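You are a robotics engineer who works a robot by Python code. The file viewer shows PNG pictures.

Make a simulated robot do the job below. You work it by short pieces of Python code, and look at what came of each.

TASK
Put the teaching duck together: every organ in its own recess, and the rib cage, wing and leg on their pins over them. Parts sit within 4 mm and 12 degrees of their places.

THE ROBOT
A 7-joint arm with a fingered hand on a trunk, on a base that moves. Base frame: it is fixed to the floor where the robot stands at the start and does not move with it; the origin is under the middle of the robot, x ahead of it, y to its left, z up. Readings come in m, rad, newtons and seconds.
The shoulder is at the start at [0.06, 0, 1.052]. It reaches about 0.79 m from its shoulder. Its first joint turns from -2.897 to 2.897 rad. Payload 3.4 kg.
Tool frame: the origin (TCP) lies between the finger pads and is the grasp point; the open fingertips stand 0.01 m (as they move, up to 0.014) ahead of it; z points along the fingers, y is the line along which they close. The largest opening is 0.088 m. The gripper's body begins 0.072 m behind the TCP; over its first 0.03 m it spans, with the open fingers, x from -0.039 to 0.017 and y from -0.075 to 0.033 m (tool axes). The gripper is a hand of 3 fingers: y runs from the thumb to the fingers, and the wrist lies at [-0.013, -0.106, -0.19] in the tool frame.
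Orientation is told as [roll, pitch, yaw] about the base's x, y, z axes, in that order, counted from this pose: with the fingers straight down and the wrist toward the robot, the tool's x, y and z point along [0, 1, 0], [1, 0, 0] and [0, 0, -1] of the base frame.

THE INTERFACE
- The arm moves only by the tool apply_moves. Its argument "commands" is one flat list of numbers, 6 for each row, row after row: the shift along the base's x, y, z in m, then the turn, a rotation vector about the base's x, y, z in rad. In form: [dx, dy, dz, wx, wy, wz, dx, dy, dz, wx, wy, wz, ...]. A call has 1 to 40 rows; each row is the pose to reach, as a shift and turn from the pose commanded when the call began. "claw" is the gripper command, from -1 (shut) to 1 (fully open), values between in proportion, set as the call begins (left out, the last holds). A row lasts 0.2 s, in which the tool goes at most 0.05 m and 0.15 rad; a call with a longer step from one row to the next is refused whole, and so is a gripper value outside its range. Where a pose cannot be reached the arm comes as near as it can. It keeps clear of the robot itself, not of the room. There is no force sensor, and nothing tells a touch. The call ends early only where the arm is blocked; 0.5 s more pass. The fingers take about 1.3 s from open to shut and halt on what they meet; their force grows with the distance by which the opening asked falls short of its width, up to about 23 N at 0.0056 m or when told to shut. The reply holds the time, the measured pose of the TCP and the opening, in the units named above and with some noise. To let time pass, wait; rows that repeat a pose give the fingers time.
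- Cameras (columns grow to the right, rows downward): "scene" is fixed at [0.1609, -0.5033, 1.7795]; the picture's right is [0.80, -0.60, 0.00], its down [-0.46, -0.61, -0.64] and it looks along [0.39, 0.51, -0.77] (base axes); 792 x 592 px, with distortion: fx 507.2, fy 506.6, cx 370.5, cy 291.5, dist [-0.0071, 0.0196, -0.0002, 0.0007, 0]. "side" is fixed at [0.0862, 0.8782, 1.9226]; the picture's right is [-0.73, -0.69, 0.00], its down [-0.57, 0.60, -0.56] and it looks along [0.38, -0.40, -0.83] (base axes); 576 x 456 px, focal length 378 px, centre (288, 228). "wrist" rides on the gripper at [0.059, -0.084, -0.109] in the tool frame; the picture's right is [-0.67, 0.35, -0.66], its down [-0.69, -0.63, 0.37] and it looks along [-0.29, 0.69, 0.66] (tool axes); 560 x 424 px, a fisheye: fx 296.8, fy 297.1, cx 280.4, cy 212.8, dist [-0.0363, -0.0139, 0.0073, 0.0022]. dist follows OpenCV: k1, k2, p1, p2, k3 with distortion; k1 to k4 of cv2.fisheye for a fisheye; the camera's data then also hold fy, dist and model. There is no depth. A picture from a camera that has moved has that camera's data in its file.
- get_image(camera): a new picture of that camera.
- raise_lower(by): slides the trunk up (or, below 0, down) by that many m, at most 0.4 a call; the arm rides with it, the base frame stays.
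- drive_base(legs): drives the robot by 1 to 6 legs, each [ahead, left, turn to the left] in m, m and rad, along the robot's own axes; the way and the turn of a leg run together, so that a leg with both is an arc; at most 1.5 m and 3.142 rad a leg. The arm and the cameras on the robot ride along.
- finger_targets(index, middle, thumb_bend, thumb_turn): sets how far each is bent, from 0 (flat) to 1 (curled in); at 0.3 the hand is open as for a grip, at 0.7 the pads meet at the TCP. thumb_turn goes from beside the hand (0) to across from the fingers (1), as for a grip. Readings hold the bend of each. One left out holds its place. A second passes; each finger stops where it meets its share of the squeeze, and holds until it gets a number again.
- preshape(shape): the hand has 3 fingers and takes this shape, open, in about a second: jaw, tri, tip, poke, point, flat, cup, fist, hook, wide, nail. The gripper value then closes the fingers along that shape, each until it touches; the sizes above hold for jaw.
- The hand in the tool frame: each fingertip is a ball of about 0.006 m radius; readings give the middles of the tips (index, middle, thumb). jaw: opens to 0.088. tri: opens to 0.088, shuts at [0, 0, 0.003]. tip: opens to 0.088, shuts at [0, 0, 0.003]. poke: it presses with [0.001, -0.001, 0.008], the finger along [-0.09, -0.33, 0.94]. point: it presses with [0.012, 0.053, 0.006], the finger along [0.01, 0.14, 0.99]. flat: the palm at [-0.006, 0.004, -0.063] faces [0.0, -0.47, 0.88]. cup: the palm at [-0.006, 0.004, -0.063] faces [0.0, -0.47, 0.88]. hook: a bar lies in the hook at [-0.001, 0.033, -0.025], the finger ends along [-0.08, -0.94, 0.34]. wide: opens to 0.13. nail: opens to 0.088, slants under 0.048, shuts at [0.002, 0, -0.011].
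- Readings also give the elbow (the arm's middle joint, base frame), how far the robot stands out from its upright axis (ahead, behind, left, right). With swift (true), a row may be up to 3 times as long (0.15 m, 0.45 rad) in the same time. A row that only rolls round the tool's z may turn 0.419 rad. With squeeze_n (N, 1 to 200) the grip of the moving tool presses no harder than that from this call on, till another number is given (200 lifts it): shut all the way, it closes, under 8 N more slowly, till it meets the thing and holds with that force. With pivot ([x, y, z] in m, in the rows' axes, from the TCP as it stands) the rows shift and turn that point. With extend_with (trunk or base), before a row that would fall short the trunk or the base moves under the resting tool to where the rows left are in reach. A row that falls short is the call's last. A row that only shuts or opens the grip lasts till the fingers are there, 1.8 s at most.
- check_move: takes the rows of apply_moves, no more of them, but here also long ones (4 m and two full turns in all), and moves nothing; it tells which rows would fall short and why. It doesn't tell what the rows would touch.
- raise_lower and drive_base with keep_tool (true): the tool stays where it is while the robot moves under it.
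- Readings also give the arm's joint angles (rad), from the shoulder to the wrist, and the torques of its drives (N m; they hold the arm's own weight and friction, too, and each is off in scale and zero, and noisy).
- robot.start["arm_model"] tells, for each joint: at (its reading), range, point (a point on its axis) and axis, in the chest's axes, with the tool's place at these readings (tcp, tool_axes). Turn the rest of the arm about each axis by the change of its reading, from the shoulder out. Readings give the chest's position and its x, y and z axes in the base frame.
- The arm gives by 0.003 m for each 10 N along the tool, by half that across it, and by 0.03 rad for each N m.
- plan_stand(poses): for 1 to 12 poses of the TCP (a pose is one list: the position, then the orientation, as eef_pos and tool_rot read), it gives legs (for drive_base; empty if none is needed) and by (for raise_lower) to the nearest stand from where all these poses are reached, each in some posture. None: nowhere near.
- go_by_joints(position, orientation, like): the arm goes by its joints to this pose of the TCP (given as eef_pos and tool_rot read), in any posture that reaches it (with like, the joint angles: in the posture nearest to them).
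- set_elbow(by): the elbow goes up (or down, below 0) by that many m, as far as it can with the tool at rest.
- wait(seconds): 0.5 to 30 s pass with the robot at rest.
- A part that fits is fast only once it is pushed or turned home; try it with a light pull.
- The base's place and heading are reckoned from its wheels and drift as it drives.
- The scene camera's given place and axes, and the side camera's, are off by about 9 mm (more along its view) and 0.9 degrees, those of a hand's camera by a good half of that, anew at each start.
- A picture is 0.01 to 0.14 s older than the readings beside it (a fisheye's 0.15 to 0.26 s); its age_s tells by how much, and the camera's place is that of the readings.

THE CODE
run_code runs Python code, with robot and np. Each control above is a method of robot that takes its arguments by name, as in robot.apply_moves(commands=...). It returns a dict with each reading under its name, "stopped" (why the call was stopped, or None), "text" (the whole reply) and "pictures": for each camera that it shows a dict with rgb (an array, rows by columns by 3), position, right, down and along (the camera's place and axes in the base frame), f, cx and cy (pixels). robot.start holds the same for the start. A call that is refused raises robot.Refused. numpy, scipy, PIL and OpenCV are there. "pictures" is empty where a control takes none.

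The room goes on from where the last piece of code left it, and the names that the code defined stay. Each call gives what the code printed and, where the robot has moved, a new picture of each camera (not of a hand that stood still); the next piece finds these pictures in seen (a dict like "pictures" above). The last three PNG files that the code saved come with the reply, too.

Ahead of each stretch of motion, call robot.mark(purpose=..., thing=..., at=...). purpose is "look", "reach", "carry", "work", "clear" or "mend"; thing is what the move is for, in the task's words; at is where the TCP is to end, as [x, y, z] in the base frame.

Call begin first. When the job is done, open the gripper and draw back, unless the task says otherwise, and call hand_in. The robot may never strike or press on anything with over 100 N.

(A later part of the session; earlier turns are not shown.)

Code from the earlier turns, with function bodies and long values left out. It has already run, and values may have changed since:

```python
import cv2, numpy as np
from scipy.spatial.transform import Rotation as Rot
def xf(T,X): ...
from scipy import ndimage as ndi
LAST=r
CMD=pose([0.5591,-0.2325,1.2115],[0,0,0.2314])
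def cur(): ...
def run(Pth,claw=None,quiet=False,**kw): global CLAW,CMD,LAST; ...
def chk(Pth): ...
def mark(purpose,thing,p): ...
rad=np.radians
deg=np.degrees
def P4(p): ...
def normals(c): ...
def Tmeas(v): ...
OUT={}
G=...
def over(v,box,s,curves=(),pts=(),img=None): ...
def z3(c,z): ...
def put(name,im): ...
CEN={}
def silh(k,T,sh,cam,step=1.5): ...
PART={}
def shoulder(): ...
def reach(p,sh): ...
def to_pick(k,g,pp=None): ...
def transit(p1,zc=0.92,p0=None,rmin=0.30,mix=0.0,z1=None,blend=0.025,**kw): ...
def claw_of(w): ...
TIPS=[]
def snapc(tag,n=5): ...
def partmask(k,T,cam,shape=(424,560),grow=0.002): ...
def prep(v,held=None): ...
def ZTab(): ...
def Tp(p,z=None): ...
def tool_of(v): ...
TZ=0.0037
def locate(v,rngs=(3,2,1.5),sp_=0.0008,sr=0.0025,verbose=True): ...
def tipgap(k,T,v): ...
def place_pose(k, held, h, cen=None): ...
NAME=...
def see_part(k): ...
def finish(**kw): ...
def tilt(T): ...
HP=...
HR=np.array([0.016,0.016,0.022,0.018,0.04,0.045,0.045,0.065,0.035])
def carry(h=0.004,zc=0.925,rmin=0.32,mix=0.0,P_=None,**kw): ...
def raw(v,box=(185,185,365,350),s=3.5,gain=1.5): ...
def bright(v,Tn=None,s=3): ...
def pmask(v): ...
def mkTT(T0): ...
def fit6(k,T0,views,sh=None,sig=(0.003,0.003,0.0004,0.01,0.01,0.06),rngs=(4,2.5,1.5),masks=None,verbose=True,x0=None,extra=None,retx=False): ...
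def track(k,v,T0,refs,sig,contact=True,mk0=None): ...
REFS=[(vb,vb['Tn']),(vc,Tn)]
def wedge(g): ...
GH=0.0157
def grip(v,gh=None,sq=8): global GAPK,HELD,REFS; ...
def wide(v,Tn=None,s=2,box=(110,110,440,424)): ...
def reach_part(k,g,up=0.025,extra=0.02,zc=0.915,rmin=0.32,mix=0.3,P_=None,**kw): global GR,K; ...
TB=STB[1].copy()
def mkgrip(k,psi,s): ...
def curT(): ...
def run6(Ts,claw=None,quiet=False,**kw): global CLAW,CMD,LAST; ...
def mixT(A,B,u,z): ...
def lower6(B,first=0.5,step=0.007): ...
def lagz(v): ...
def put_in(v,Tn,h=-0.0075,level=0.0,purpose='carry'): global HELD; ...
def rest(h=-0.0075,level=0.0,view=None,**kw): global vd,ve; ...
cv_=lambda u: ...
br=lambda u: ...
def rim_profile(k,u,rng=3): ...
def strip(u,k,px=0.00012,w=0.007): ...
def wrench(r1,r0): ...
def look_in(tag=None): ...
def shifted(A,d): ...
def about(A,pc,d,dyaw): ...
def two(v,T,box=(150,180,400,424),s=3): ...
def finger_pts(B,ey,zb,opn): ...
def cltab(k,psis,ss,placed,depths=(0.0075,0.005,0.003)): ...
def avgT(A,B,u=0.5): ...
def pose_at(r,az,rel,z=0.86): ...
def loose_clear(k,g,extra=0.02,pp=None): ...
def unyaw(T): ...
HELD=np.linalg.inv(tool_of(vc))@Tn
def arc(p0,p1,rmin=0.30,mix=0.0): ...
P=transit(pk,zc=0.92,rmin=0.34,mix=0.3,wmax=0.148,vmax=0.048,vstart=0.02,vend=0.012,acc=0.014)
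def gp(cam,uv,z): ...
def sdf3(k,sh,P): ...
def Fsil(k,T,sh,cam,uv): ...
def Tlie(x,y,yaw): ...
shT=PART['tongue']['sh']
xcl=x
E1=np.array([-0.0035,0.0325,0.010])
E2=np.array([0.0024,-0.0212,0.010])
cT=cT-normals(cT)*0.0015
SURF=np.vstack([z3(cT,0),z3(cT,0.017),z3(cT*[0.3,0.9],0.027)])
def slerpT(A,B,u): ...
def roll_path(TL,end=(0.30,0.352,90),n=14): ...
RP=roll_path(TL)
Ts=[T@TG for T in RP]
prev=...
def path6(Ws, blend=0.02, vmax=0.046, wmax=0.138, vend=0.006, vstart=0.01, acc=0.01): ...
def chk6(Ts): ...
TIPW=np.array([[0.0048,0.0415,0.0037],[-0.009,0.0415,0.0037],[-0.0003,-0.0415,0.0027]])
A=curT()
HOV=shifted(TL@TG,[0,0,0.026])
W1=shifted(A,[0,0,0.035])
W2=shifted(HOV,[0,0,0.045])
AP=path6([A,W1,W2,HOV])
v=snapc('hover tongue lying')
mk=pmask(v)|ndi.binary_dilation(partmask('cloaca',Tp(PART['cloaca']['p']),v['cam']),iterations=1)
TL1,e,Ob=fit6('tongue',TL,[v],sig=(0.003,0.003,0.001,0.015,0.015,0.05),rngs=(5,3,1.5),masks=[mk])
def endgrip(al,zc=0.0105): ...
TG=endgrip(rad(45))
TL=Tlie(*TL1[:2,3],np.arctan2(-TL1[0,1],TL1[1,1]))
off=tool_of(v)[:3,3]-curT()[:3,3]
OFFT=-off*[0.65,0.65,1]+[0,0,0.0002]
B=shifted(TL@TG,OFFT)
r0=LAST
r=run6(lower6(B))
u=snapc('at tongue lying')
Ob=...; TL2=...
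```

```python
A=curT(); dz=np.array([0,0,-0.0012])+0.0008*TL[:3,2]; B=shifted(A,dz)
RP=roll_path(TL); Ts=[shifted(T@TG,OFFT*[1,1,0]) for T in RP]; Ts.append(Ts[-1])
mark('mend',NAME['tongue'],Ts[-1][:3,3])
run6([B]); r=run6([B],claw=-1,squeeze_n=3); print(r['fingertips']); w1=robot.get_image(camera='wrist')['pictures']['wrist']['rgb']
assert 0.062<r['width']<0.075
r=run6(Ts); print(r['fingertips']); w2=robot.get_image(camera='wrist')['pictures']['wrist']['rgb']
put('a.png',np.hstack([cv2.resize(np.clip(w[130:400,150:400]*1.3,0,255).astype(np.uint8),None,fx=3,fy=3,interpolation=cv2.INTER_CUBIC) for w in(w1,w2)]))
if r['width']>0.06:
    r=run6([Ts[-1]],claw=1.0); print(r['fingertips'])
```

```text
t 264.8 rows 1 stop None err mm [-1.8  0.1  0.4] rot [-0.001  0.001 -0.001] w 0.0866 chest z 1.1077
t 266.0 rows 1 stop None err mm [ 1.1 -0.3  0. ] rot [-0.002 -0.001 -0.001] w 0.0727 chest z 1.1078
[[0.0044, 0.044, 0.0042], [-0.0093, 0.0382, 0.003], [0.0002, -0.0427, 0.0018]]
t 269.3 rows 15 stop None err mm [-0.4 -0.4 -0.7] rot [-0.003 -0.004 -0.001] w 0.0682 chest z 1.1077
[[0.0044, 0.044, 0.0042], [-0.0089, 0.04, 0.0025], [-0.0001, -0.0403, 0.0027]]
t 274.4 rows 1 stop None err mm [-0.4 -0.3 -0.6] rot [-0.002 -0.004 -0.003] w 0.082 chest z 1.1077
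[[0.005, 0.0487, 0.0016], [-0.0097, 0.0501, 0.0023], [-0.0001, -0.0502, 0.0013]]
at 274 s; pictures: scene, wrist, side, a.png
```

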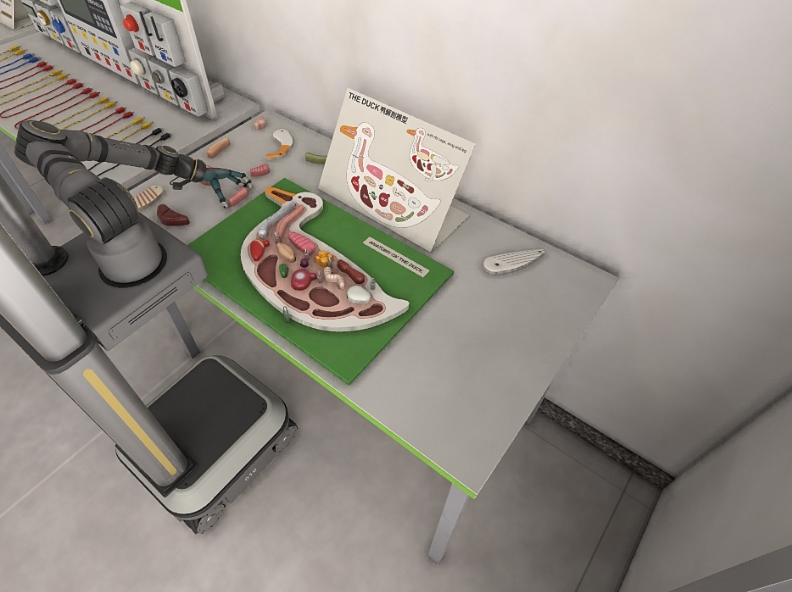

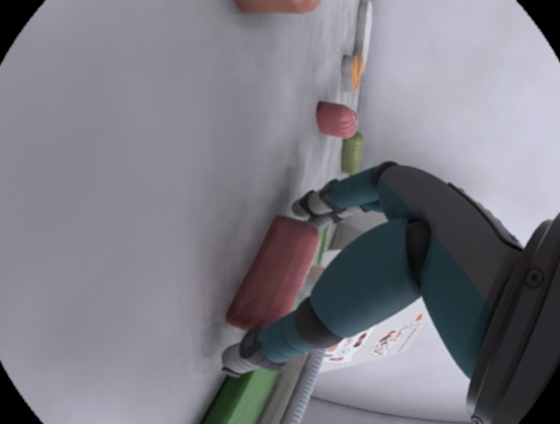

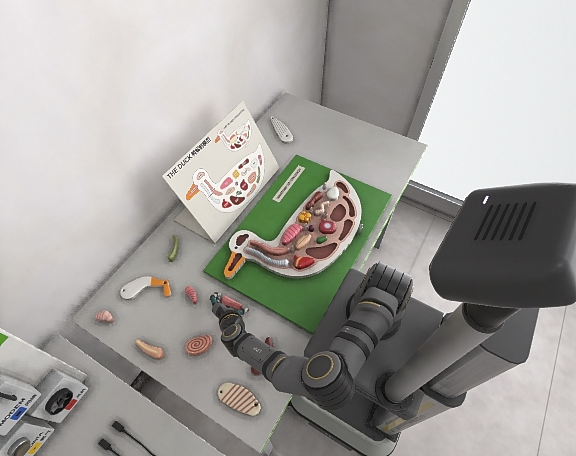

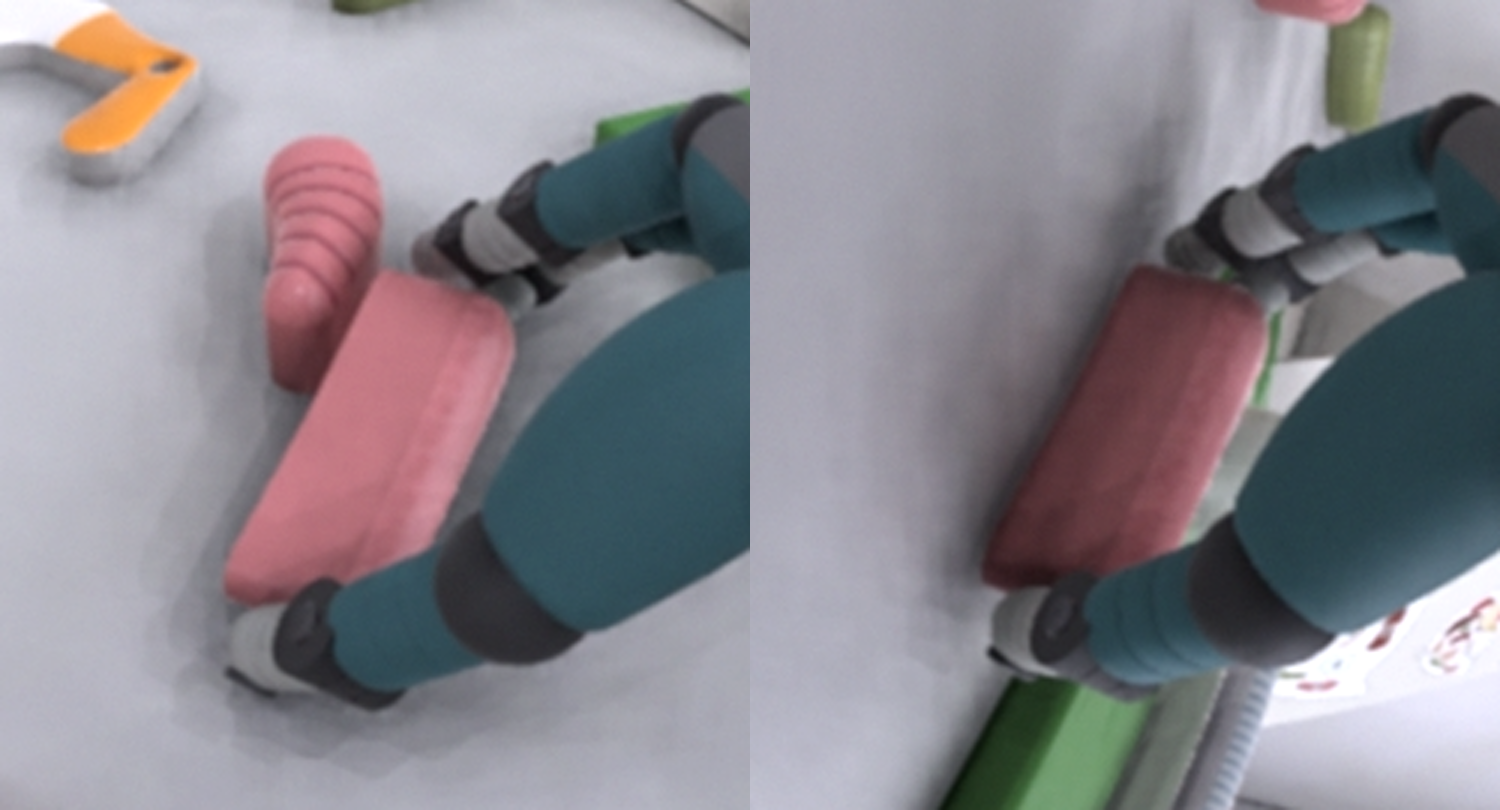

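```python
K='tongue'
v=snapc('tongue up'); prep(v); v['tm']=v['hm']
T0=RP[-1].copy(); T0[2,3]=ZTab(); T1,e,Ob=fit6('tongue',T0,[v],sig=(0.003,0.003,0.001,0.1,0.02,0.05),rngs=(5,3,1.5)); print(T1[:3,3],deg(Rot.from_matrix(T1[:3,:3]).as_euler('xyz')))
PART['tongue']['p']=np.r_[T1[:2,3],np.arctan2(T1[1,0],T1[0,0])]
g=mkgrip('tongue',2,-16); GR=g; pk=to_pick(K,g); pk[2]=ZTab()+GH+TZ+0.025
A=curT(); mark('mend',NAME[K],pk); run6([shifted(A,[0,0,z]) for z in (0.008,0.022,0.036)])
A=curT(); Hh=P4(pk); Ts=path6([A,shifted(slerpT(A,Hh,0.5),[0,0,0.008]),Hh]); print(len(Ts),[round(xf(T,TIPW)[:,2].min()-0.006-ZTab(),3) for T in Ts])
run6(Ts,claw=claw_of(g['w']+0.02),squeeze_n=7); CMD=TB@Hh
va=see_part(K)
put('a.png',over(va,(110,110,440,424),2,[(silh(K,Tp(va['x']),va['x'][3:7],va['cam'])[0],(0,255,0),True)]))
```

```text
fit6 tongue d mm [-0.39  2.77  0.12] deg [3.13 0.68 0.27] err 0.29 n 150 sd [0.23 0.2  0.07 0.51 0.18 0.6 ]
[0.2994 0.3556 0.8009] [ 0.6767 -3.1335 90.2473]
t 275.5 rows 3 stop None err mm [-0.7 -0.9 -0.6] rot [-0.002 -0.004 -0.003] w 0.082 chest z 1.1077
17 [np.float64(0.037), np.float64(0.037), np.float64(0.036), np.float64(0.036), np.float64(0.036), np.float64(0.036), np.float64(0.037), np.float64(0.037), np.float64(0.036), np.float64(0.035), np.float64(0.034), np.float64(0.034), np.float64(0.034), np.float64(0.034), np.float64(0.035), np.float64(0.035), np.float64(0.035)]
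t 279.1 rows 17 stop None err mm [-0.4 -0.  -0.4] rot [-0.003  0.    -0.004] w 0.0408 chest z 1.1081
locate n 30 med 0.233 vs readings mm [0.  0.2 0.1] mrad [ 0.   0.2 -0.8] sd mm [0.87 0.4  0.82]
seen tongue shift mm [ 1.9 -2.2] deg -0.2 err 0.15 n 178 [ 1.4 17.5  7.3 10. ]
at 279 s; pictures: scene, wrist, side, a.png
```

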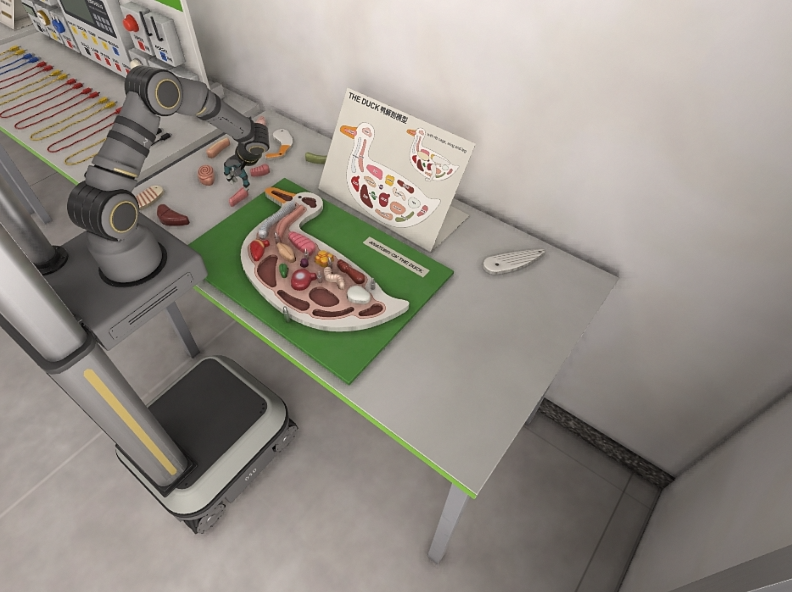

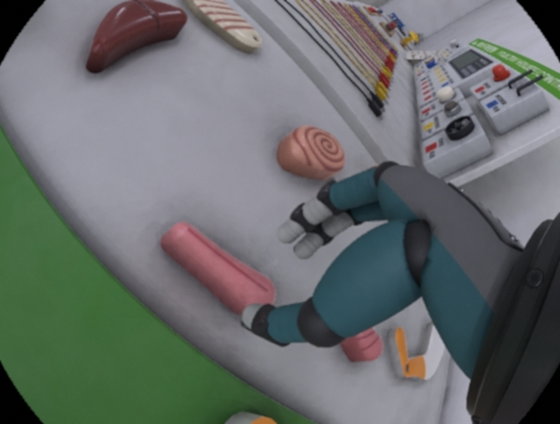

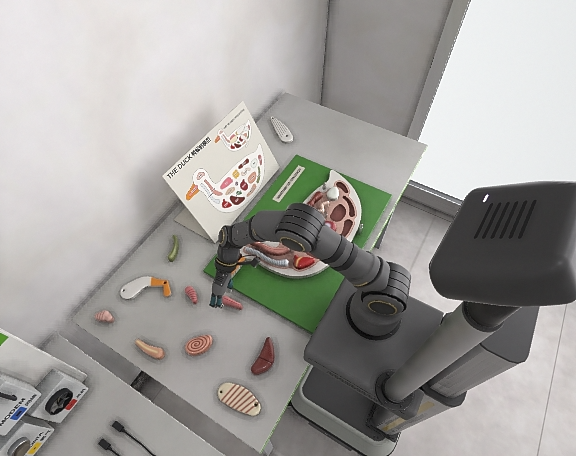

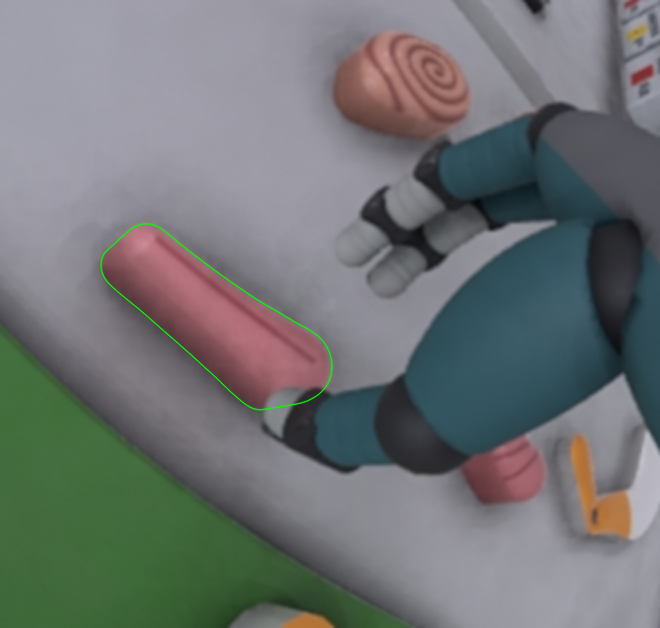

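```python
vb=grip(va,gh=0.0112,sq=7); im0=bright(vb,s=2.2)
p=cur(); mark('carry',NAME[K],place_pose(K,HELD,-0.0045)); r=run([p+[0,0,0.005,0],p+[0,0,0.0115,0],p+[0,0,0.012,0]]); print(r['fingertips'])
u=snapc('lifted tongue'); prep(u,(K,tool_of(u)@HELD)); T,e,Ob,sc=track(K,u,tool_of(u)@HELD,REFS,(0.003,0.003,0.001,0.06,0.06,0.06),mk0=np.zeros((424,560),bool)); E=np.linalg.inv(tool_of(u))@T
print('in hand moved mm',((E[:3,3]-HELD[:3,3])*1000).round(1),'deg',deg(Rot.from_matrix(E[:3,:3]@HELD[:3,:3].T).as_rotvec()).round(1),e,sc,tipgap(K,T,u)); u['Tn']=T; u['Ob']=Ob
put('a.png',np.hstack([im0,bright(u,s=2.2),raw(u,(165,170,365,370),2.2,1.2)]))
```

```text
t 282.1 rows 1 stop None err mm [-0.8  0.5 -1. ] rot [-0.003  0.    -0.008] w 0.0176 q [-0.206, 0.927, -0.169, 1.616, -2.059, -0.916, 0.812] chest z 1.1081
[[0.0046, 0.0111, 0.0038], [-0.0098, 0.0141, 0.0035], [0.0002, -0.0169, 0.0029]]
locate n 26 med 0.227 vs readings mm [-0.   0.6  0.2] mrad [-0.1 -0.9  2.7] sd mm [0.87 0.37 0.8 ]
fit6 tongue d mm [-0.26 -1.22 -0.22] deg [ 0.43  0.01 -0.  ] err 0.29 n 187 sd [0.07 0.14 0.16 0.19 0.21 0.21]
tips gap, height [-2.1 -0.1 -2.4] [10.4 10.7 11.6] share 0.91
t 283.1 rows 3 stop None err mm [ 1.   0.2 -0.2] rot [-0.003 -0.002 -0.008] w 0.0155 q [-0.213, 0.892, -0.18, 1.628, -2.072, -0.93, 0.831] chest z 1.1081
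[[0.0049, 0.0108, 0.0033], [-0.01, 0.0139, 0.0026], [0.0002, -0.0169, 0.0029]]
fit6 tongue d mm [-0.19  0.34 -0.39] deg [1.31 0.05 0.23] err 0.27 n 189 sd [0.09 0.31 0.41 0.42 0.6  0.38]
in hand moved mm [0.2 0.7 0.4] deg [-1.3  0.  -0.2] 0.2668288621914543 0.8829787234042553 (array([-2.8, -0.6, -1.9]), array([10.9, 11.6, 12.3]))
at 283 s; pictures: scene, wrist, side, a.png
```

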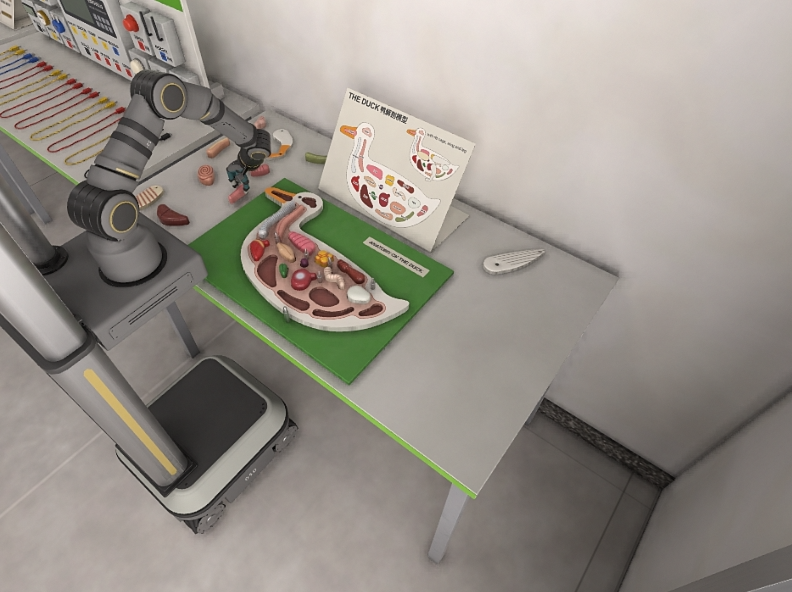

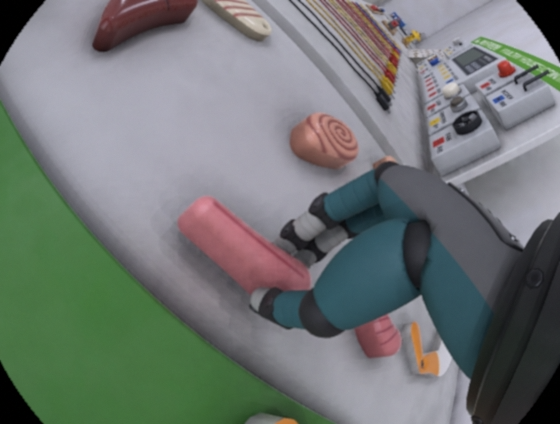

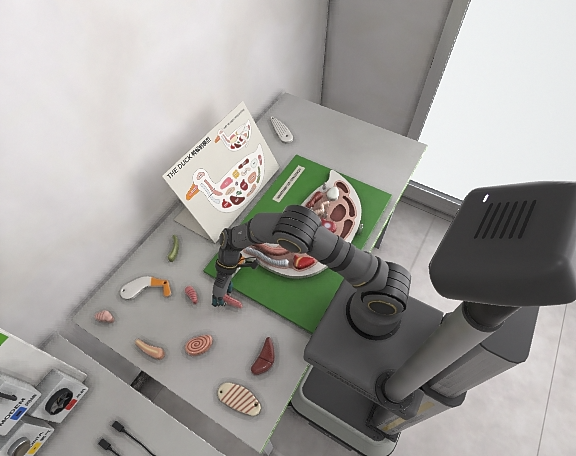

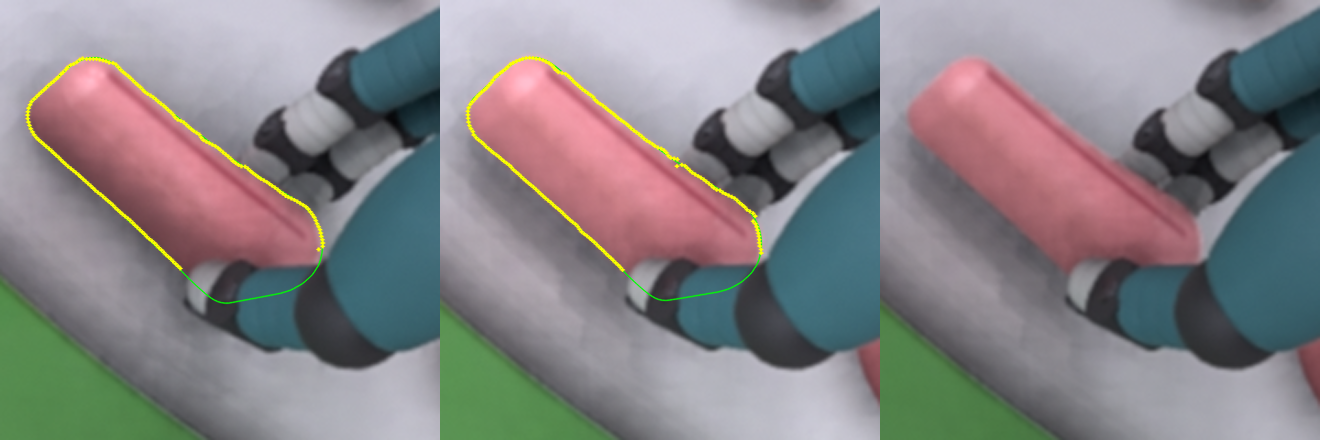

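```python
vc,Tn=carry(h=0.004,zc=0.868,mix=0.9,blend=0.015)
put('a.png',np.hstack([bright(vc,s=2.6),raw(vc,(165,170,365,370),2.6,1.2)]))
```

```text
t 286.9 rows 18 stop None err mm [-0.5 -1.2 -0.7] rot [ 0.003  0.002 -0.001] w 0.0155 q [-0.26, 0.681, -0.351, 1.991, -0.916, -0.264, 0.993] chest z 1.1081
[[0.0049, 0.0108, 0.0033], [-0.01, 0.0139, 0.0026], [0.0002, -0.0169, 0.0029]]
fit6 tongue d mm [ 0.27  0.44 -0.3 ] deg [ 0.18 -1.28  0.57] err 0.21 n 192 sd [0.24 0.08 0.32 0.56 0.35 0.37]
locate n 75 med 0.174 vs readings mm [-0.4  0.8  1.6] mrad [ 0.4 -0.1  0.8] sd mm [0.34 0.31 0.3 ]
in hand moved mm [0.5 0.6 0.3] deg [-1.3  0.1 -0.6] err 0.21 share 0.91 tips [-2.9 -0.6 -1.9] [10.9 11.5 12.2]
part off mm [0.51 1.75 4.99] deg [ 0.48 -1.84  0.62] worst 1.7
 region: part off mm [-1.29  1.26  5.1 ] deg [0.08 1.7  1.63]
at 287 s; pictures: scene, wrist, side, a.png
```

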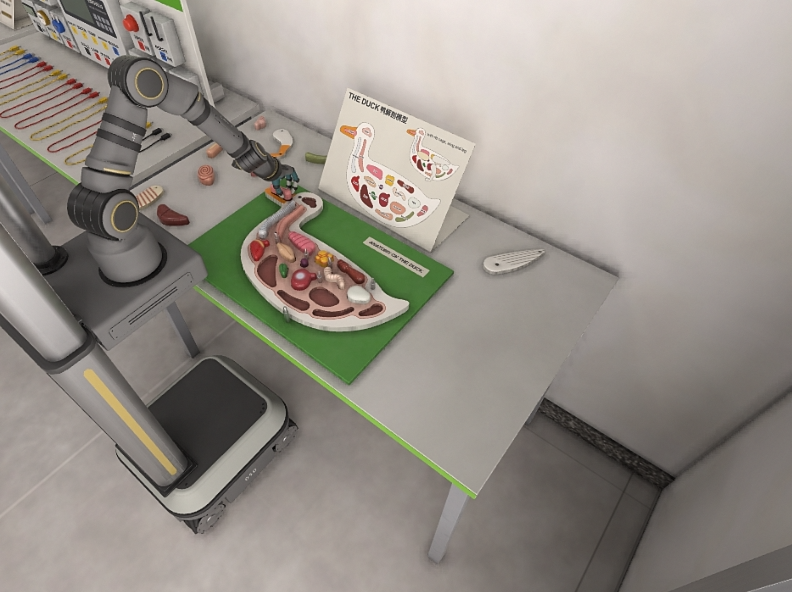

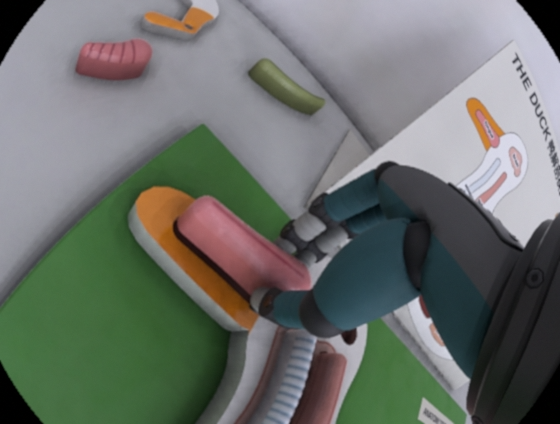

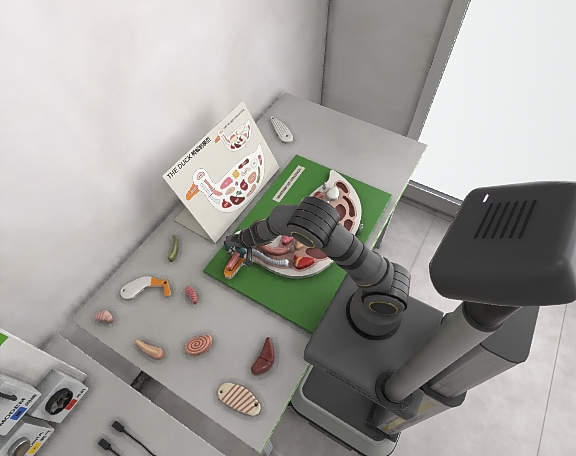

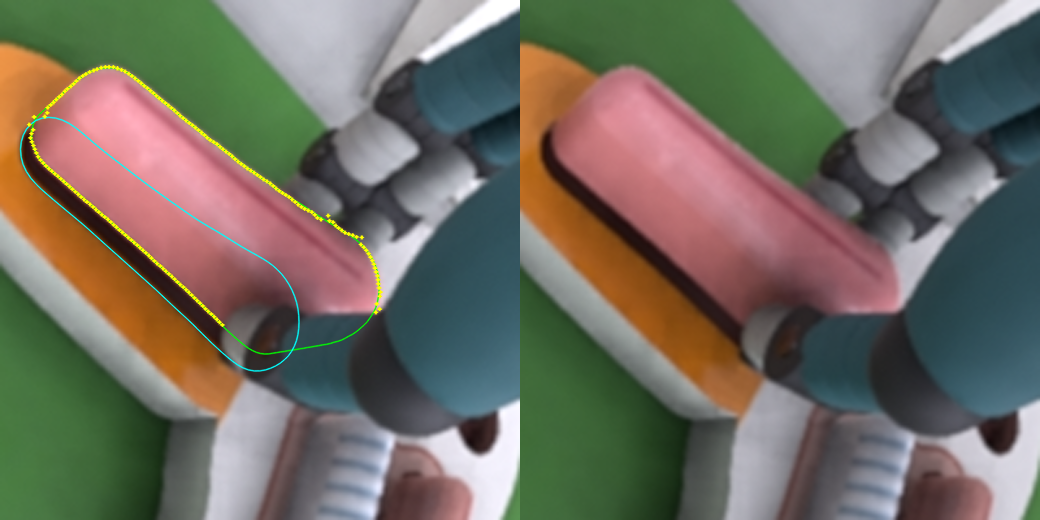

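```python
Tn=avgT(vc['Tn'],vc['Treg'],0.2); r0=LAST
vd=put_in(vc,Tn,-0.0045,level=0.0); print(wrench(LAST,r0),LAST['fingertips'])
ims=[bright(vd,vd['Tr'],s=2.2),raw(vd,(165,170,365,370),2.2,1.2)]
if vd['Tn'][2,3]-G['ZD']<-0.0025 and vd['Tr'][2,3]-G['ZD']<-0.0025 and tilt(vd['Tn'])<4.5 and vd['share']>0.6:
    ve,im=finish(each=True,db=(0.04,0.04,0.04)); ims.append(im)
put('a.png',np.hstack(ims))
```

```text
t 287.9 rows 4 stop None err mm [ 0.2  0.4 -1.6] rot [ 0.002  0.    -0.003] w 0.016 chest z 1.1081
locate n 65 med 0.172 vs readings mm [-0.6  1.1  0.9] mrad [-0.6  0.   2.3] sd mm [0.41 0.31 0.31]
if rigid: part off mm [-0.23  0.6  -4.26] deg [ 0.3  -1.24 -0.11]
seen: part off mm [-1.06  0.56 -3.48] deg [-1.23 -1.83 -0.46] err 0.24
share on the rigid outline 0.88
(array([-0.4,  0.7,  0.1]), array([ 0.66, -0.06,  0.7 , -0.39, -0.23,  0.11,  0.12]), array([-5.09,  2.31, -1.59, -0.85, -2.23, -0.54])) [[0.0049, 0.0109, 0.0034], [-0.0091, 0.0132, 0.0032], [0.0002, -0.0169, 0.0029]]
opened [ 0.0045  0.004  -0.006 ]
t 290.2 rows 5 stop None err mm [-0.1  0.3 -1.4] rot [ 0.002 -0.    -0.003] w 0.0232 chest z 1.1081
SEAT tongue part off mm [  0.32  -0.35 -10.68] deg [0.44 0.24 0.35] err 0.15
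at 290 s; pictures: scene, wrist, side, a.png
```

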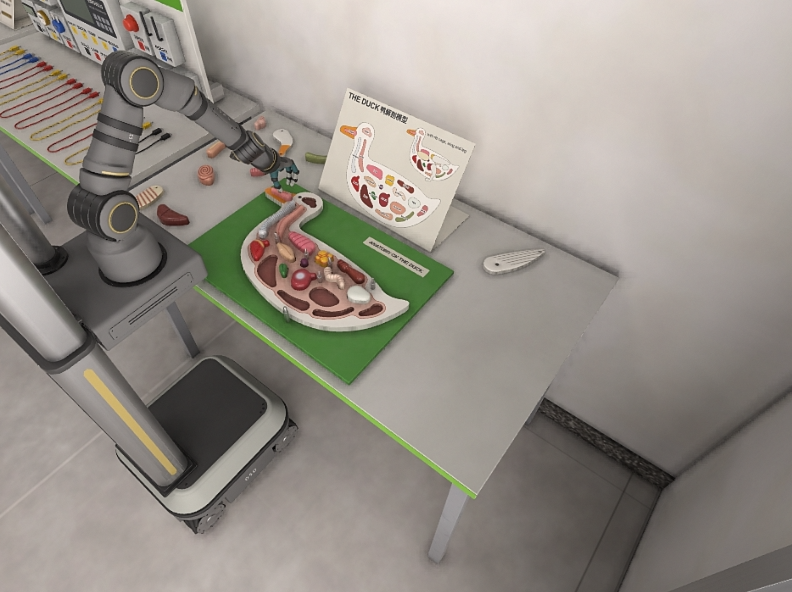

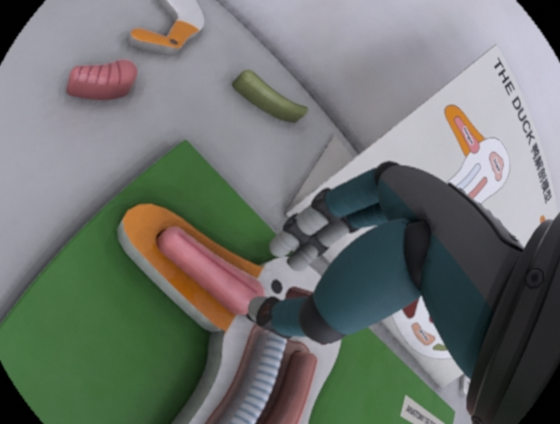

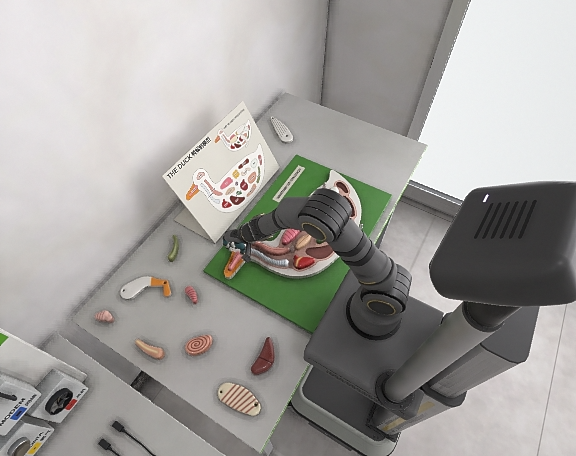

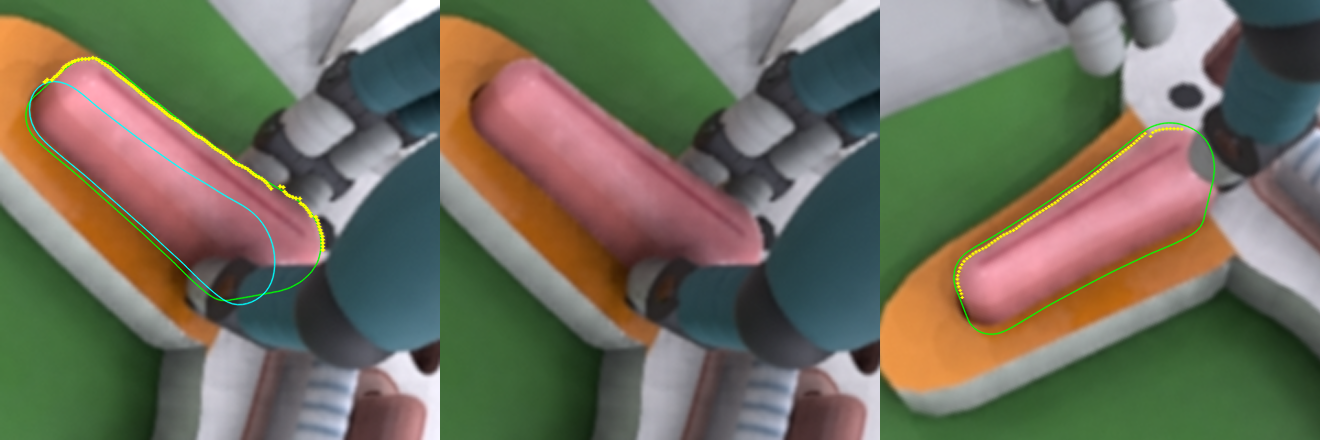

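```python
g=mkgrip('liver',134,-12); print(wedge(g),deg(g['dev']),g['w'],loose_clear('liver',g)); PREF=1
va=reach_part('liver',g,zc=0.9,mix=0.6,wmax=0.146)
put('a.png',over(va,(110,110,440,424),2,[(silh(K,Tp(va['x']),va['x'][3:7],va['cam'])[0],(0,255,0),True)]))
```

```text
(np.float64(-0.09561431202434295), np.float64(0.006415426487368082)) [ -3.6041 -18.9077   6.1155] 0.04358509080123216 {}
t 296.7 rows 29 stop None err mm [ 0.3 -0.8  0.2] rot [-0.002  0.002  0.001] w 0.0636 q [-0.895, 0.785, -0.255, 1.785, -2.597, -1.236, 0.218] chest z 1.1086
locate n 1 med 0.959 vs readings mm [ 0.   0.2 -0.1] mrad [ 0.3 -0.  -0.1] sd mm [0.86 0.82 0.81]
seen liver shift mm [1.7 0.9] deg -0.3 err 0.16 n 181 [ 1.3 17.7  8.5  7.3]
at 297 s; pictures: scene, wrist, side, a.png
```

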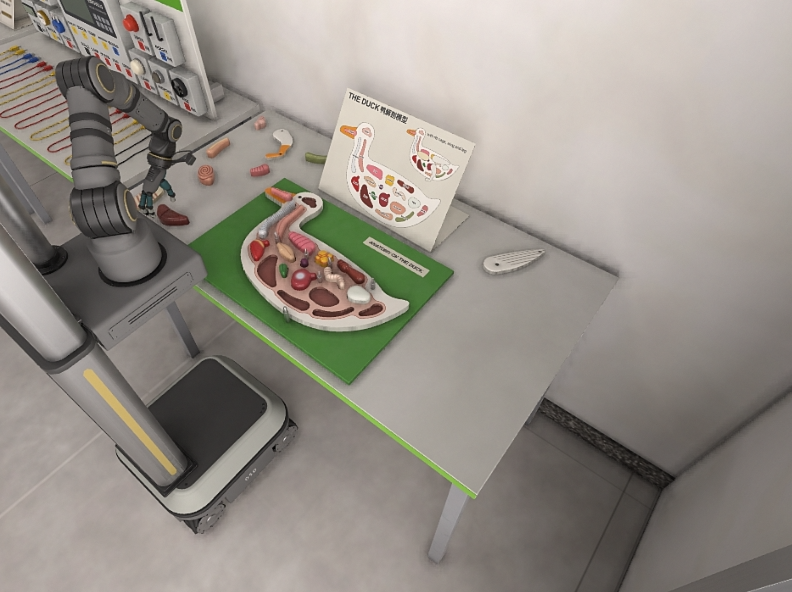

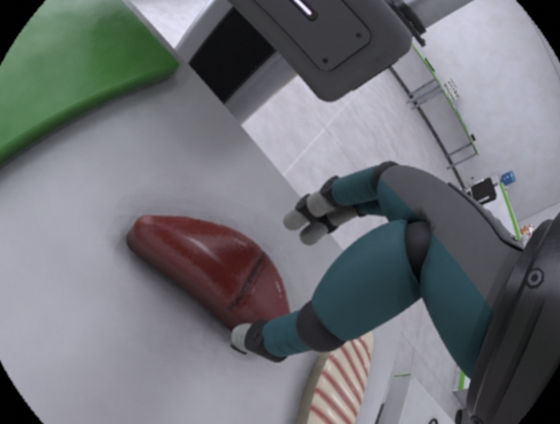

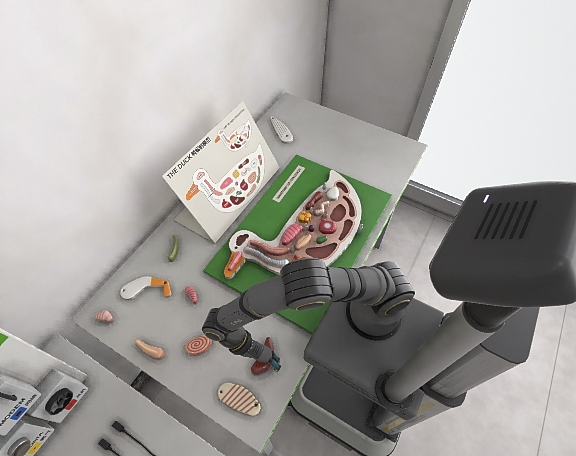

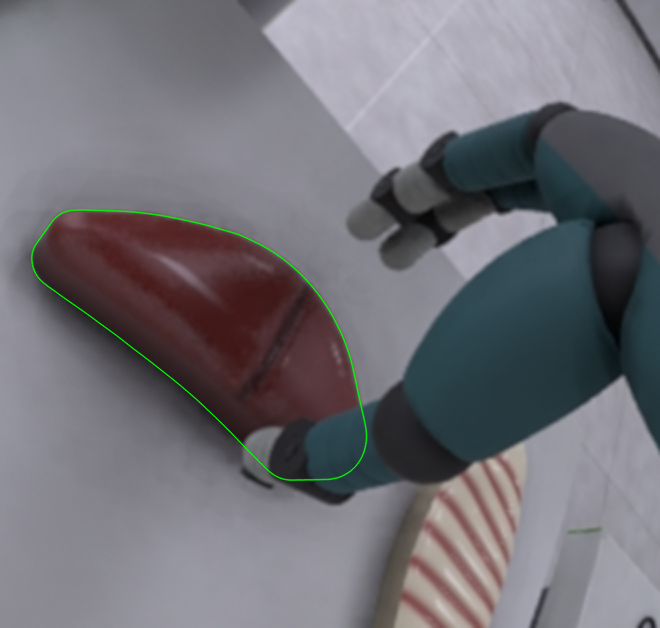

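```python
pk=to_pick(K,g,va['x']); pk[2]=ZTab()+0.015+TZ; pl=np.r_[CEN[K]+g['c'],G['ZD']+0.012,g['psi']]
print(reach(pk,shoulder()),reach(pl,shoulder()))
P=transit(pl,p0=pk,zc=0.915,mix=0.6); print(len(P),chk(np.vstack([pk,P]))[:300])
```

```text
(np.float64(0.41869088716418756), np.float64(2.5474596249715606), np.float64(0.6778716555272696)) (np.float64(0.40124966494660097), np.float64(2.9419402793034966), np.float64(-0.6031990816310954))
Traceback (most recent call last):
  File "code135", line 3, in <module>
    P=transit(pl,p0=pk,zc=0.915,mix=0.6); print(len(P),chk(np.vstack([pk,P]))[:300])
                                                       ~~~^^^^^^^^^^^^^^^^^^^
  File "code10", line 50, in chk
    rows,_=rows_of(Pth); return robot.check_move(commands=rows)['text']
                                ~~~~~~~~~~~~~~~~^^^^^^^^^^^^^^^
Refused: commands must be a list of 6 to 240 entries
at 297 s; pictures: none, as the robot has not moved
```

```python
SIDE0=0
def arc(p0,p1,rmin=0.30,mix=0.0):
    sh=shoulder(); out=[]; pr=[]
    for p in (p0,p1):
        d,rel,az=reach(p,sh); ey=np.array([np.cos(p[3]),np.sin(p[3])]); ex=np.array([-ey[1],ey[0]])
        pr.append([np.linalg.norm(p[:2]-0.106*ey-0.013*ex-sh[:2]),az,rel])
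    if abs(pr[0][2])>2.7 and pr[0][2]*SIDE0<0: pr[0][2]+=2*np.pi*SIDE0
    if abs(pr[1][2])>2.7 and pr[1][2]*PREF<0: pr[1][2]+=2*np.pi*PREF
    pr=np.array(pr)
    for u in np.linspace(0,1,41):
        r,az,rel=pr[0]+(pr[1]-pr[0])*u; r+=max(0,rmin-pr[:,0].mean())*4*u*(1-u); yw=az+rel
        ey=np.array([np.cos(yw),np.sin(yw)]); ex=np.array([-ey[1],ey[0]]); xy=sh[:2]+r*np.array([np.cos(az),np.sin(az)])+0.106*ey+0.013*ex
        xy=xy*(1-mix)+mix*(p0[:2]+(p1[:2]-p0[:2])*u); out.append([*xy,0,yw])
    return np.array(out)
P=transit(pl,p0=pk,zc=0.915,mix=0.6); print(len(P),chk(np.vstack([pk,P]))[:300]); print(P[:,:3].round(3).tolist())
```

```text
15 every row is in reach
fingertips at the last pose, as now bent (base frame): [[0.432, 0.365, 0.84], [0.438, 0.378, 0.841], [0.498, 0.328, 0.842]]
[[0.114, 0.455, 0.834], [0.114, 0.455, 0.859], [0.114, 0.455, 0.893], [0.124, 0.426, 0.915], [0.137, 0.383, 0.915], [0.146, 0.339, 0.915], [0.153, 0.294, 0.915], [0.157, 0.249, 0.915], [0.158, 0.203, 0.915], [0.156, 0.158, 0.915], [0.152, 0.113, 0.915], [0.145, 0.073, 0.91], [0.144, 0.065, 0.88], [0.144, 0.065, 0.858], [0.144, 0.065, 0.845]]
at 297 s; pictures: scene, wrist, side
```

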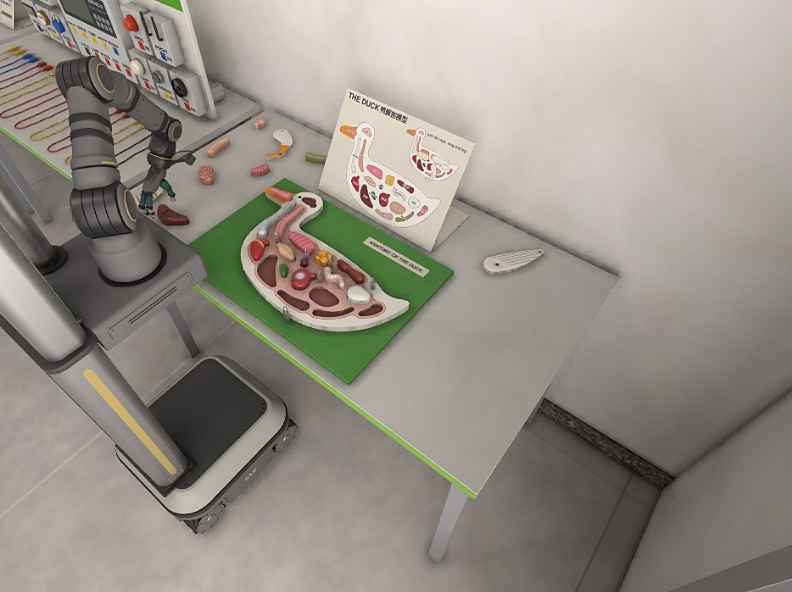

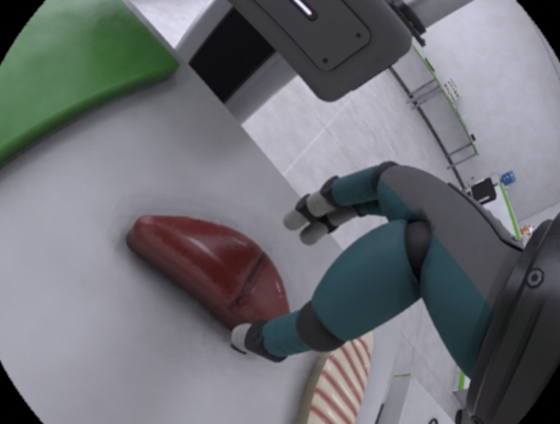

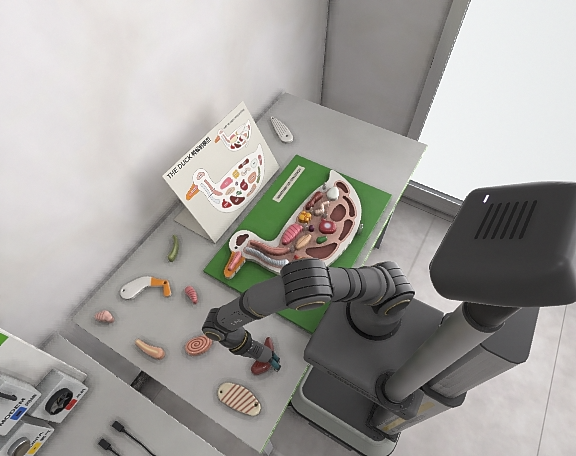

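```python
vb=grip(va,gh=0.014,sq=12); ims=[wide(vb,s=1.6)]
try:
    assert vb['e']<0.45 and LAST['width']>g['w']-0.009
    vc,Tn=carry(h=0.007,zc=0.9,mix=0.6); ims.append(wide(vc,s=1.6)); ims.append(raw(vc,(110,110,440,424),1.6,1.3))
finally: put('a.png',np.hstack(ims))
```

```text
t 299.5 rows 1 stop None err mm [ 0.4  0.6 -1. ] rot [-0.002  0.002  0.005] w 0.0389 q [-0.883, 0.867, -0.239, 1.754, -2.576, -1.189, 0.195] chest z 1.1086
[[0.0056, 0.0271, 0.0041], [-0.0088, 0.0252, 0.0025], [0.0004, -0.0263, 0.0023]]
locate n 2 med 0.674 vs readings mm [ 0.   0.5 -0.3] mrad [0.6 0.  0.1] sd mm [0.86 0.77 0.75]
fit6 liver d mm [-0.3   0.71  0.02] deg [-0.01 -0.06  0.85] err 0.20 n 221 sd [0.09 0.06 0.12 0.2  0.2  0.11]
tips gap, height [-1.6 -0.7 -2. ] [12.5 14.  14.1] share 0.80
t 302.9 rows 16 stop None err mm [-0.  -1.4  0.1] rot [-0.002  0.     0.005] w 0.0381 q [0.017, 0.852, -0.686, 1.859, -2.562, -1.349, -0.237] chest z 1.1086
[[0.005, 0.0256, 0.003], [-0.0088, 0.0252, 0.0025], [-0.0004, -0.0258, 0.0033]]
fit6 liver d mm [ 0.12  0.11 -0.3 ] deg [ 1.35 -1.17  1.02] err 0.25 n 260 sd [0.11 0.09 0.17 0.4  0.45 0.17]
locate n 129 med 0.080 vs readings mm [0.  0.7 1.1] mrad [ 1.5 -0.8  0.1] sd mm [0.23 0.26 0.29]
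in hand moved mm [-0.7  0.   0.3] deg [-0.2 -1.8 -1. ] err 0.25 share 0.82 tips [-3.2 -1.  -2.3] [13.5 13.6 13.1]
part off mm [1.01 0.53 7.55] deg [ 1.26 -1.35  1.26] worst 1.6
 region: part off mm [ 1.12 -0.87  7.95] deg [-1.36  1.44  3.25]
at 303 s; pictures: scene, wrist, side, a.png
```

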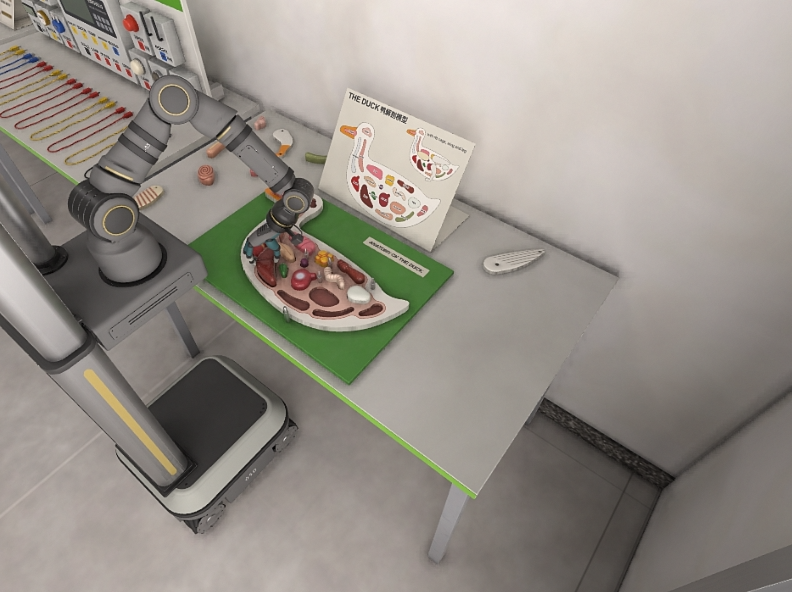

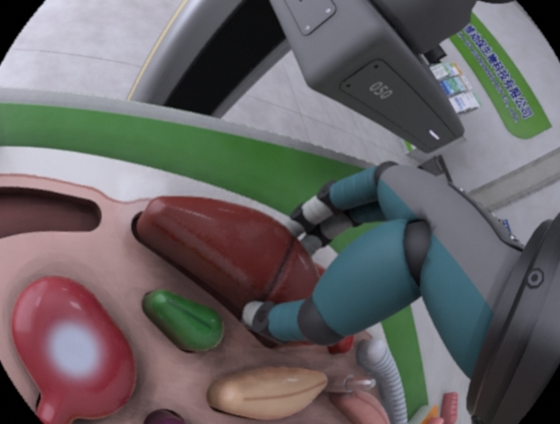

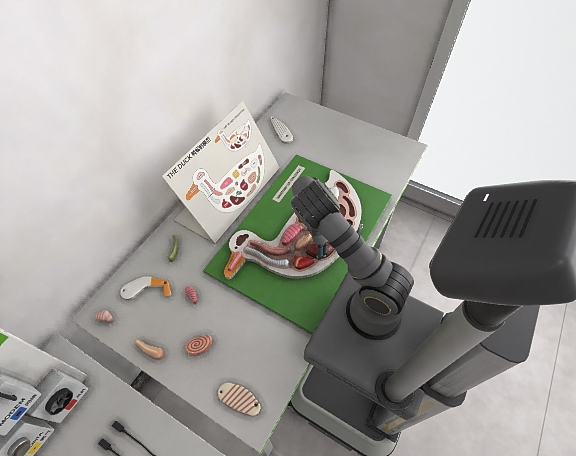

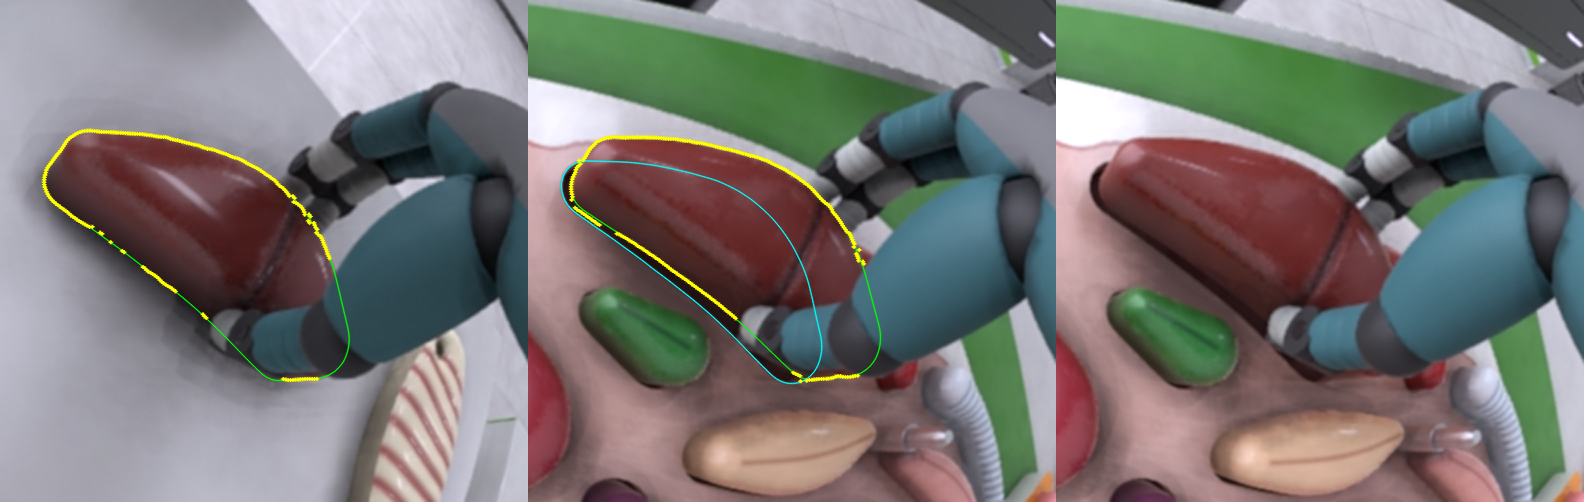

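```python
def finish_in(Tn,h=-0.0045,level=0.0,db=(0.035,0.035,0.03),view=None,dmin=0.0025,**kw):
    global vd,ve
    r0=LAST; vd=put_in(vc,Tn,h,level); print(wrench(LAST,r0)[0],LAST['fingertips'])
    ims=[wide(vd,vd['Tr'],s=1.4),raw(vd,(110,110,440,424),1.4,1.3)]; ez=np.array(LAST['eef_pos'])[2]-CMD[2,3]
    if vd['Tn'][2,3]-G['ZD']<-dmin and vd['Tr'][2,3]-G['ZD']<-dmin and tilt(vd['Tn'])<4.5 and vd['share']>0.6 and ez<0.002:
        ve,im=finish(each=True,db=db,**kw); ims.append(im)
    else: print('NOT released')
    put('a.png',np.hstack(ims))
finish_in(avgT(vc['Tn'],vc['Treg'],0.12),h=-0.005,level=0.7,db=(0.035,0.035,0.03))
```

```text
t 304.2 rows 5 stop None err mm [ 1.2 -0.3 -1. ] rot [-0.001 -0.     0.004] w 0.0379 chest z 1.1086
locate n 132 med 0.087 vs readings mm [-0.2  0.2  0.3] mrad [ 1.1 -0.3  0.5] sd mm [0.2  0.24 0.28]
if rigid: part off mm [ 0.52 -0.29 -5.33] deg [ 0.26 -0.31 -0.  ]
seen: part off mm [ 0.97 -0.68 -4.54] deg [ 0.12 -1.71  0.24] err 0.37
share on the rigid outline 0.91
[-0.  -0.4  0.9] [[0.005, 0.0256, 0.003], [-0.0088, 0.0252, 0.0025], [-0.0008, -0.0264, 0.0026]]
opened [ 0.004   0.0033 -0.0013]
t 306.9 rows 5 stop None err mm [ 0.5 -1.1  0.4] rot [ 0.003  0.002 -0.005] w 0.0433 chest z 1.1086
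SEAT liver part off mm [ 0.15  0.14 -7.65] deg [ 0.81 -0.16  0.79] err 0.34
at 307 s; pictures: scene, wrist, side, a.png
```

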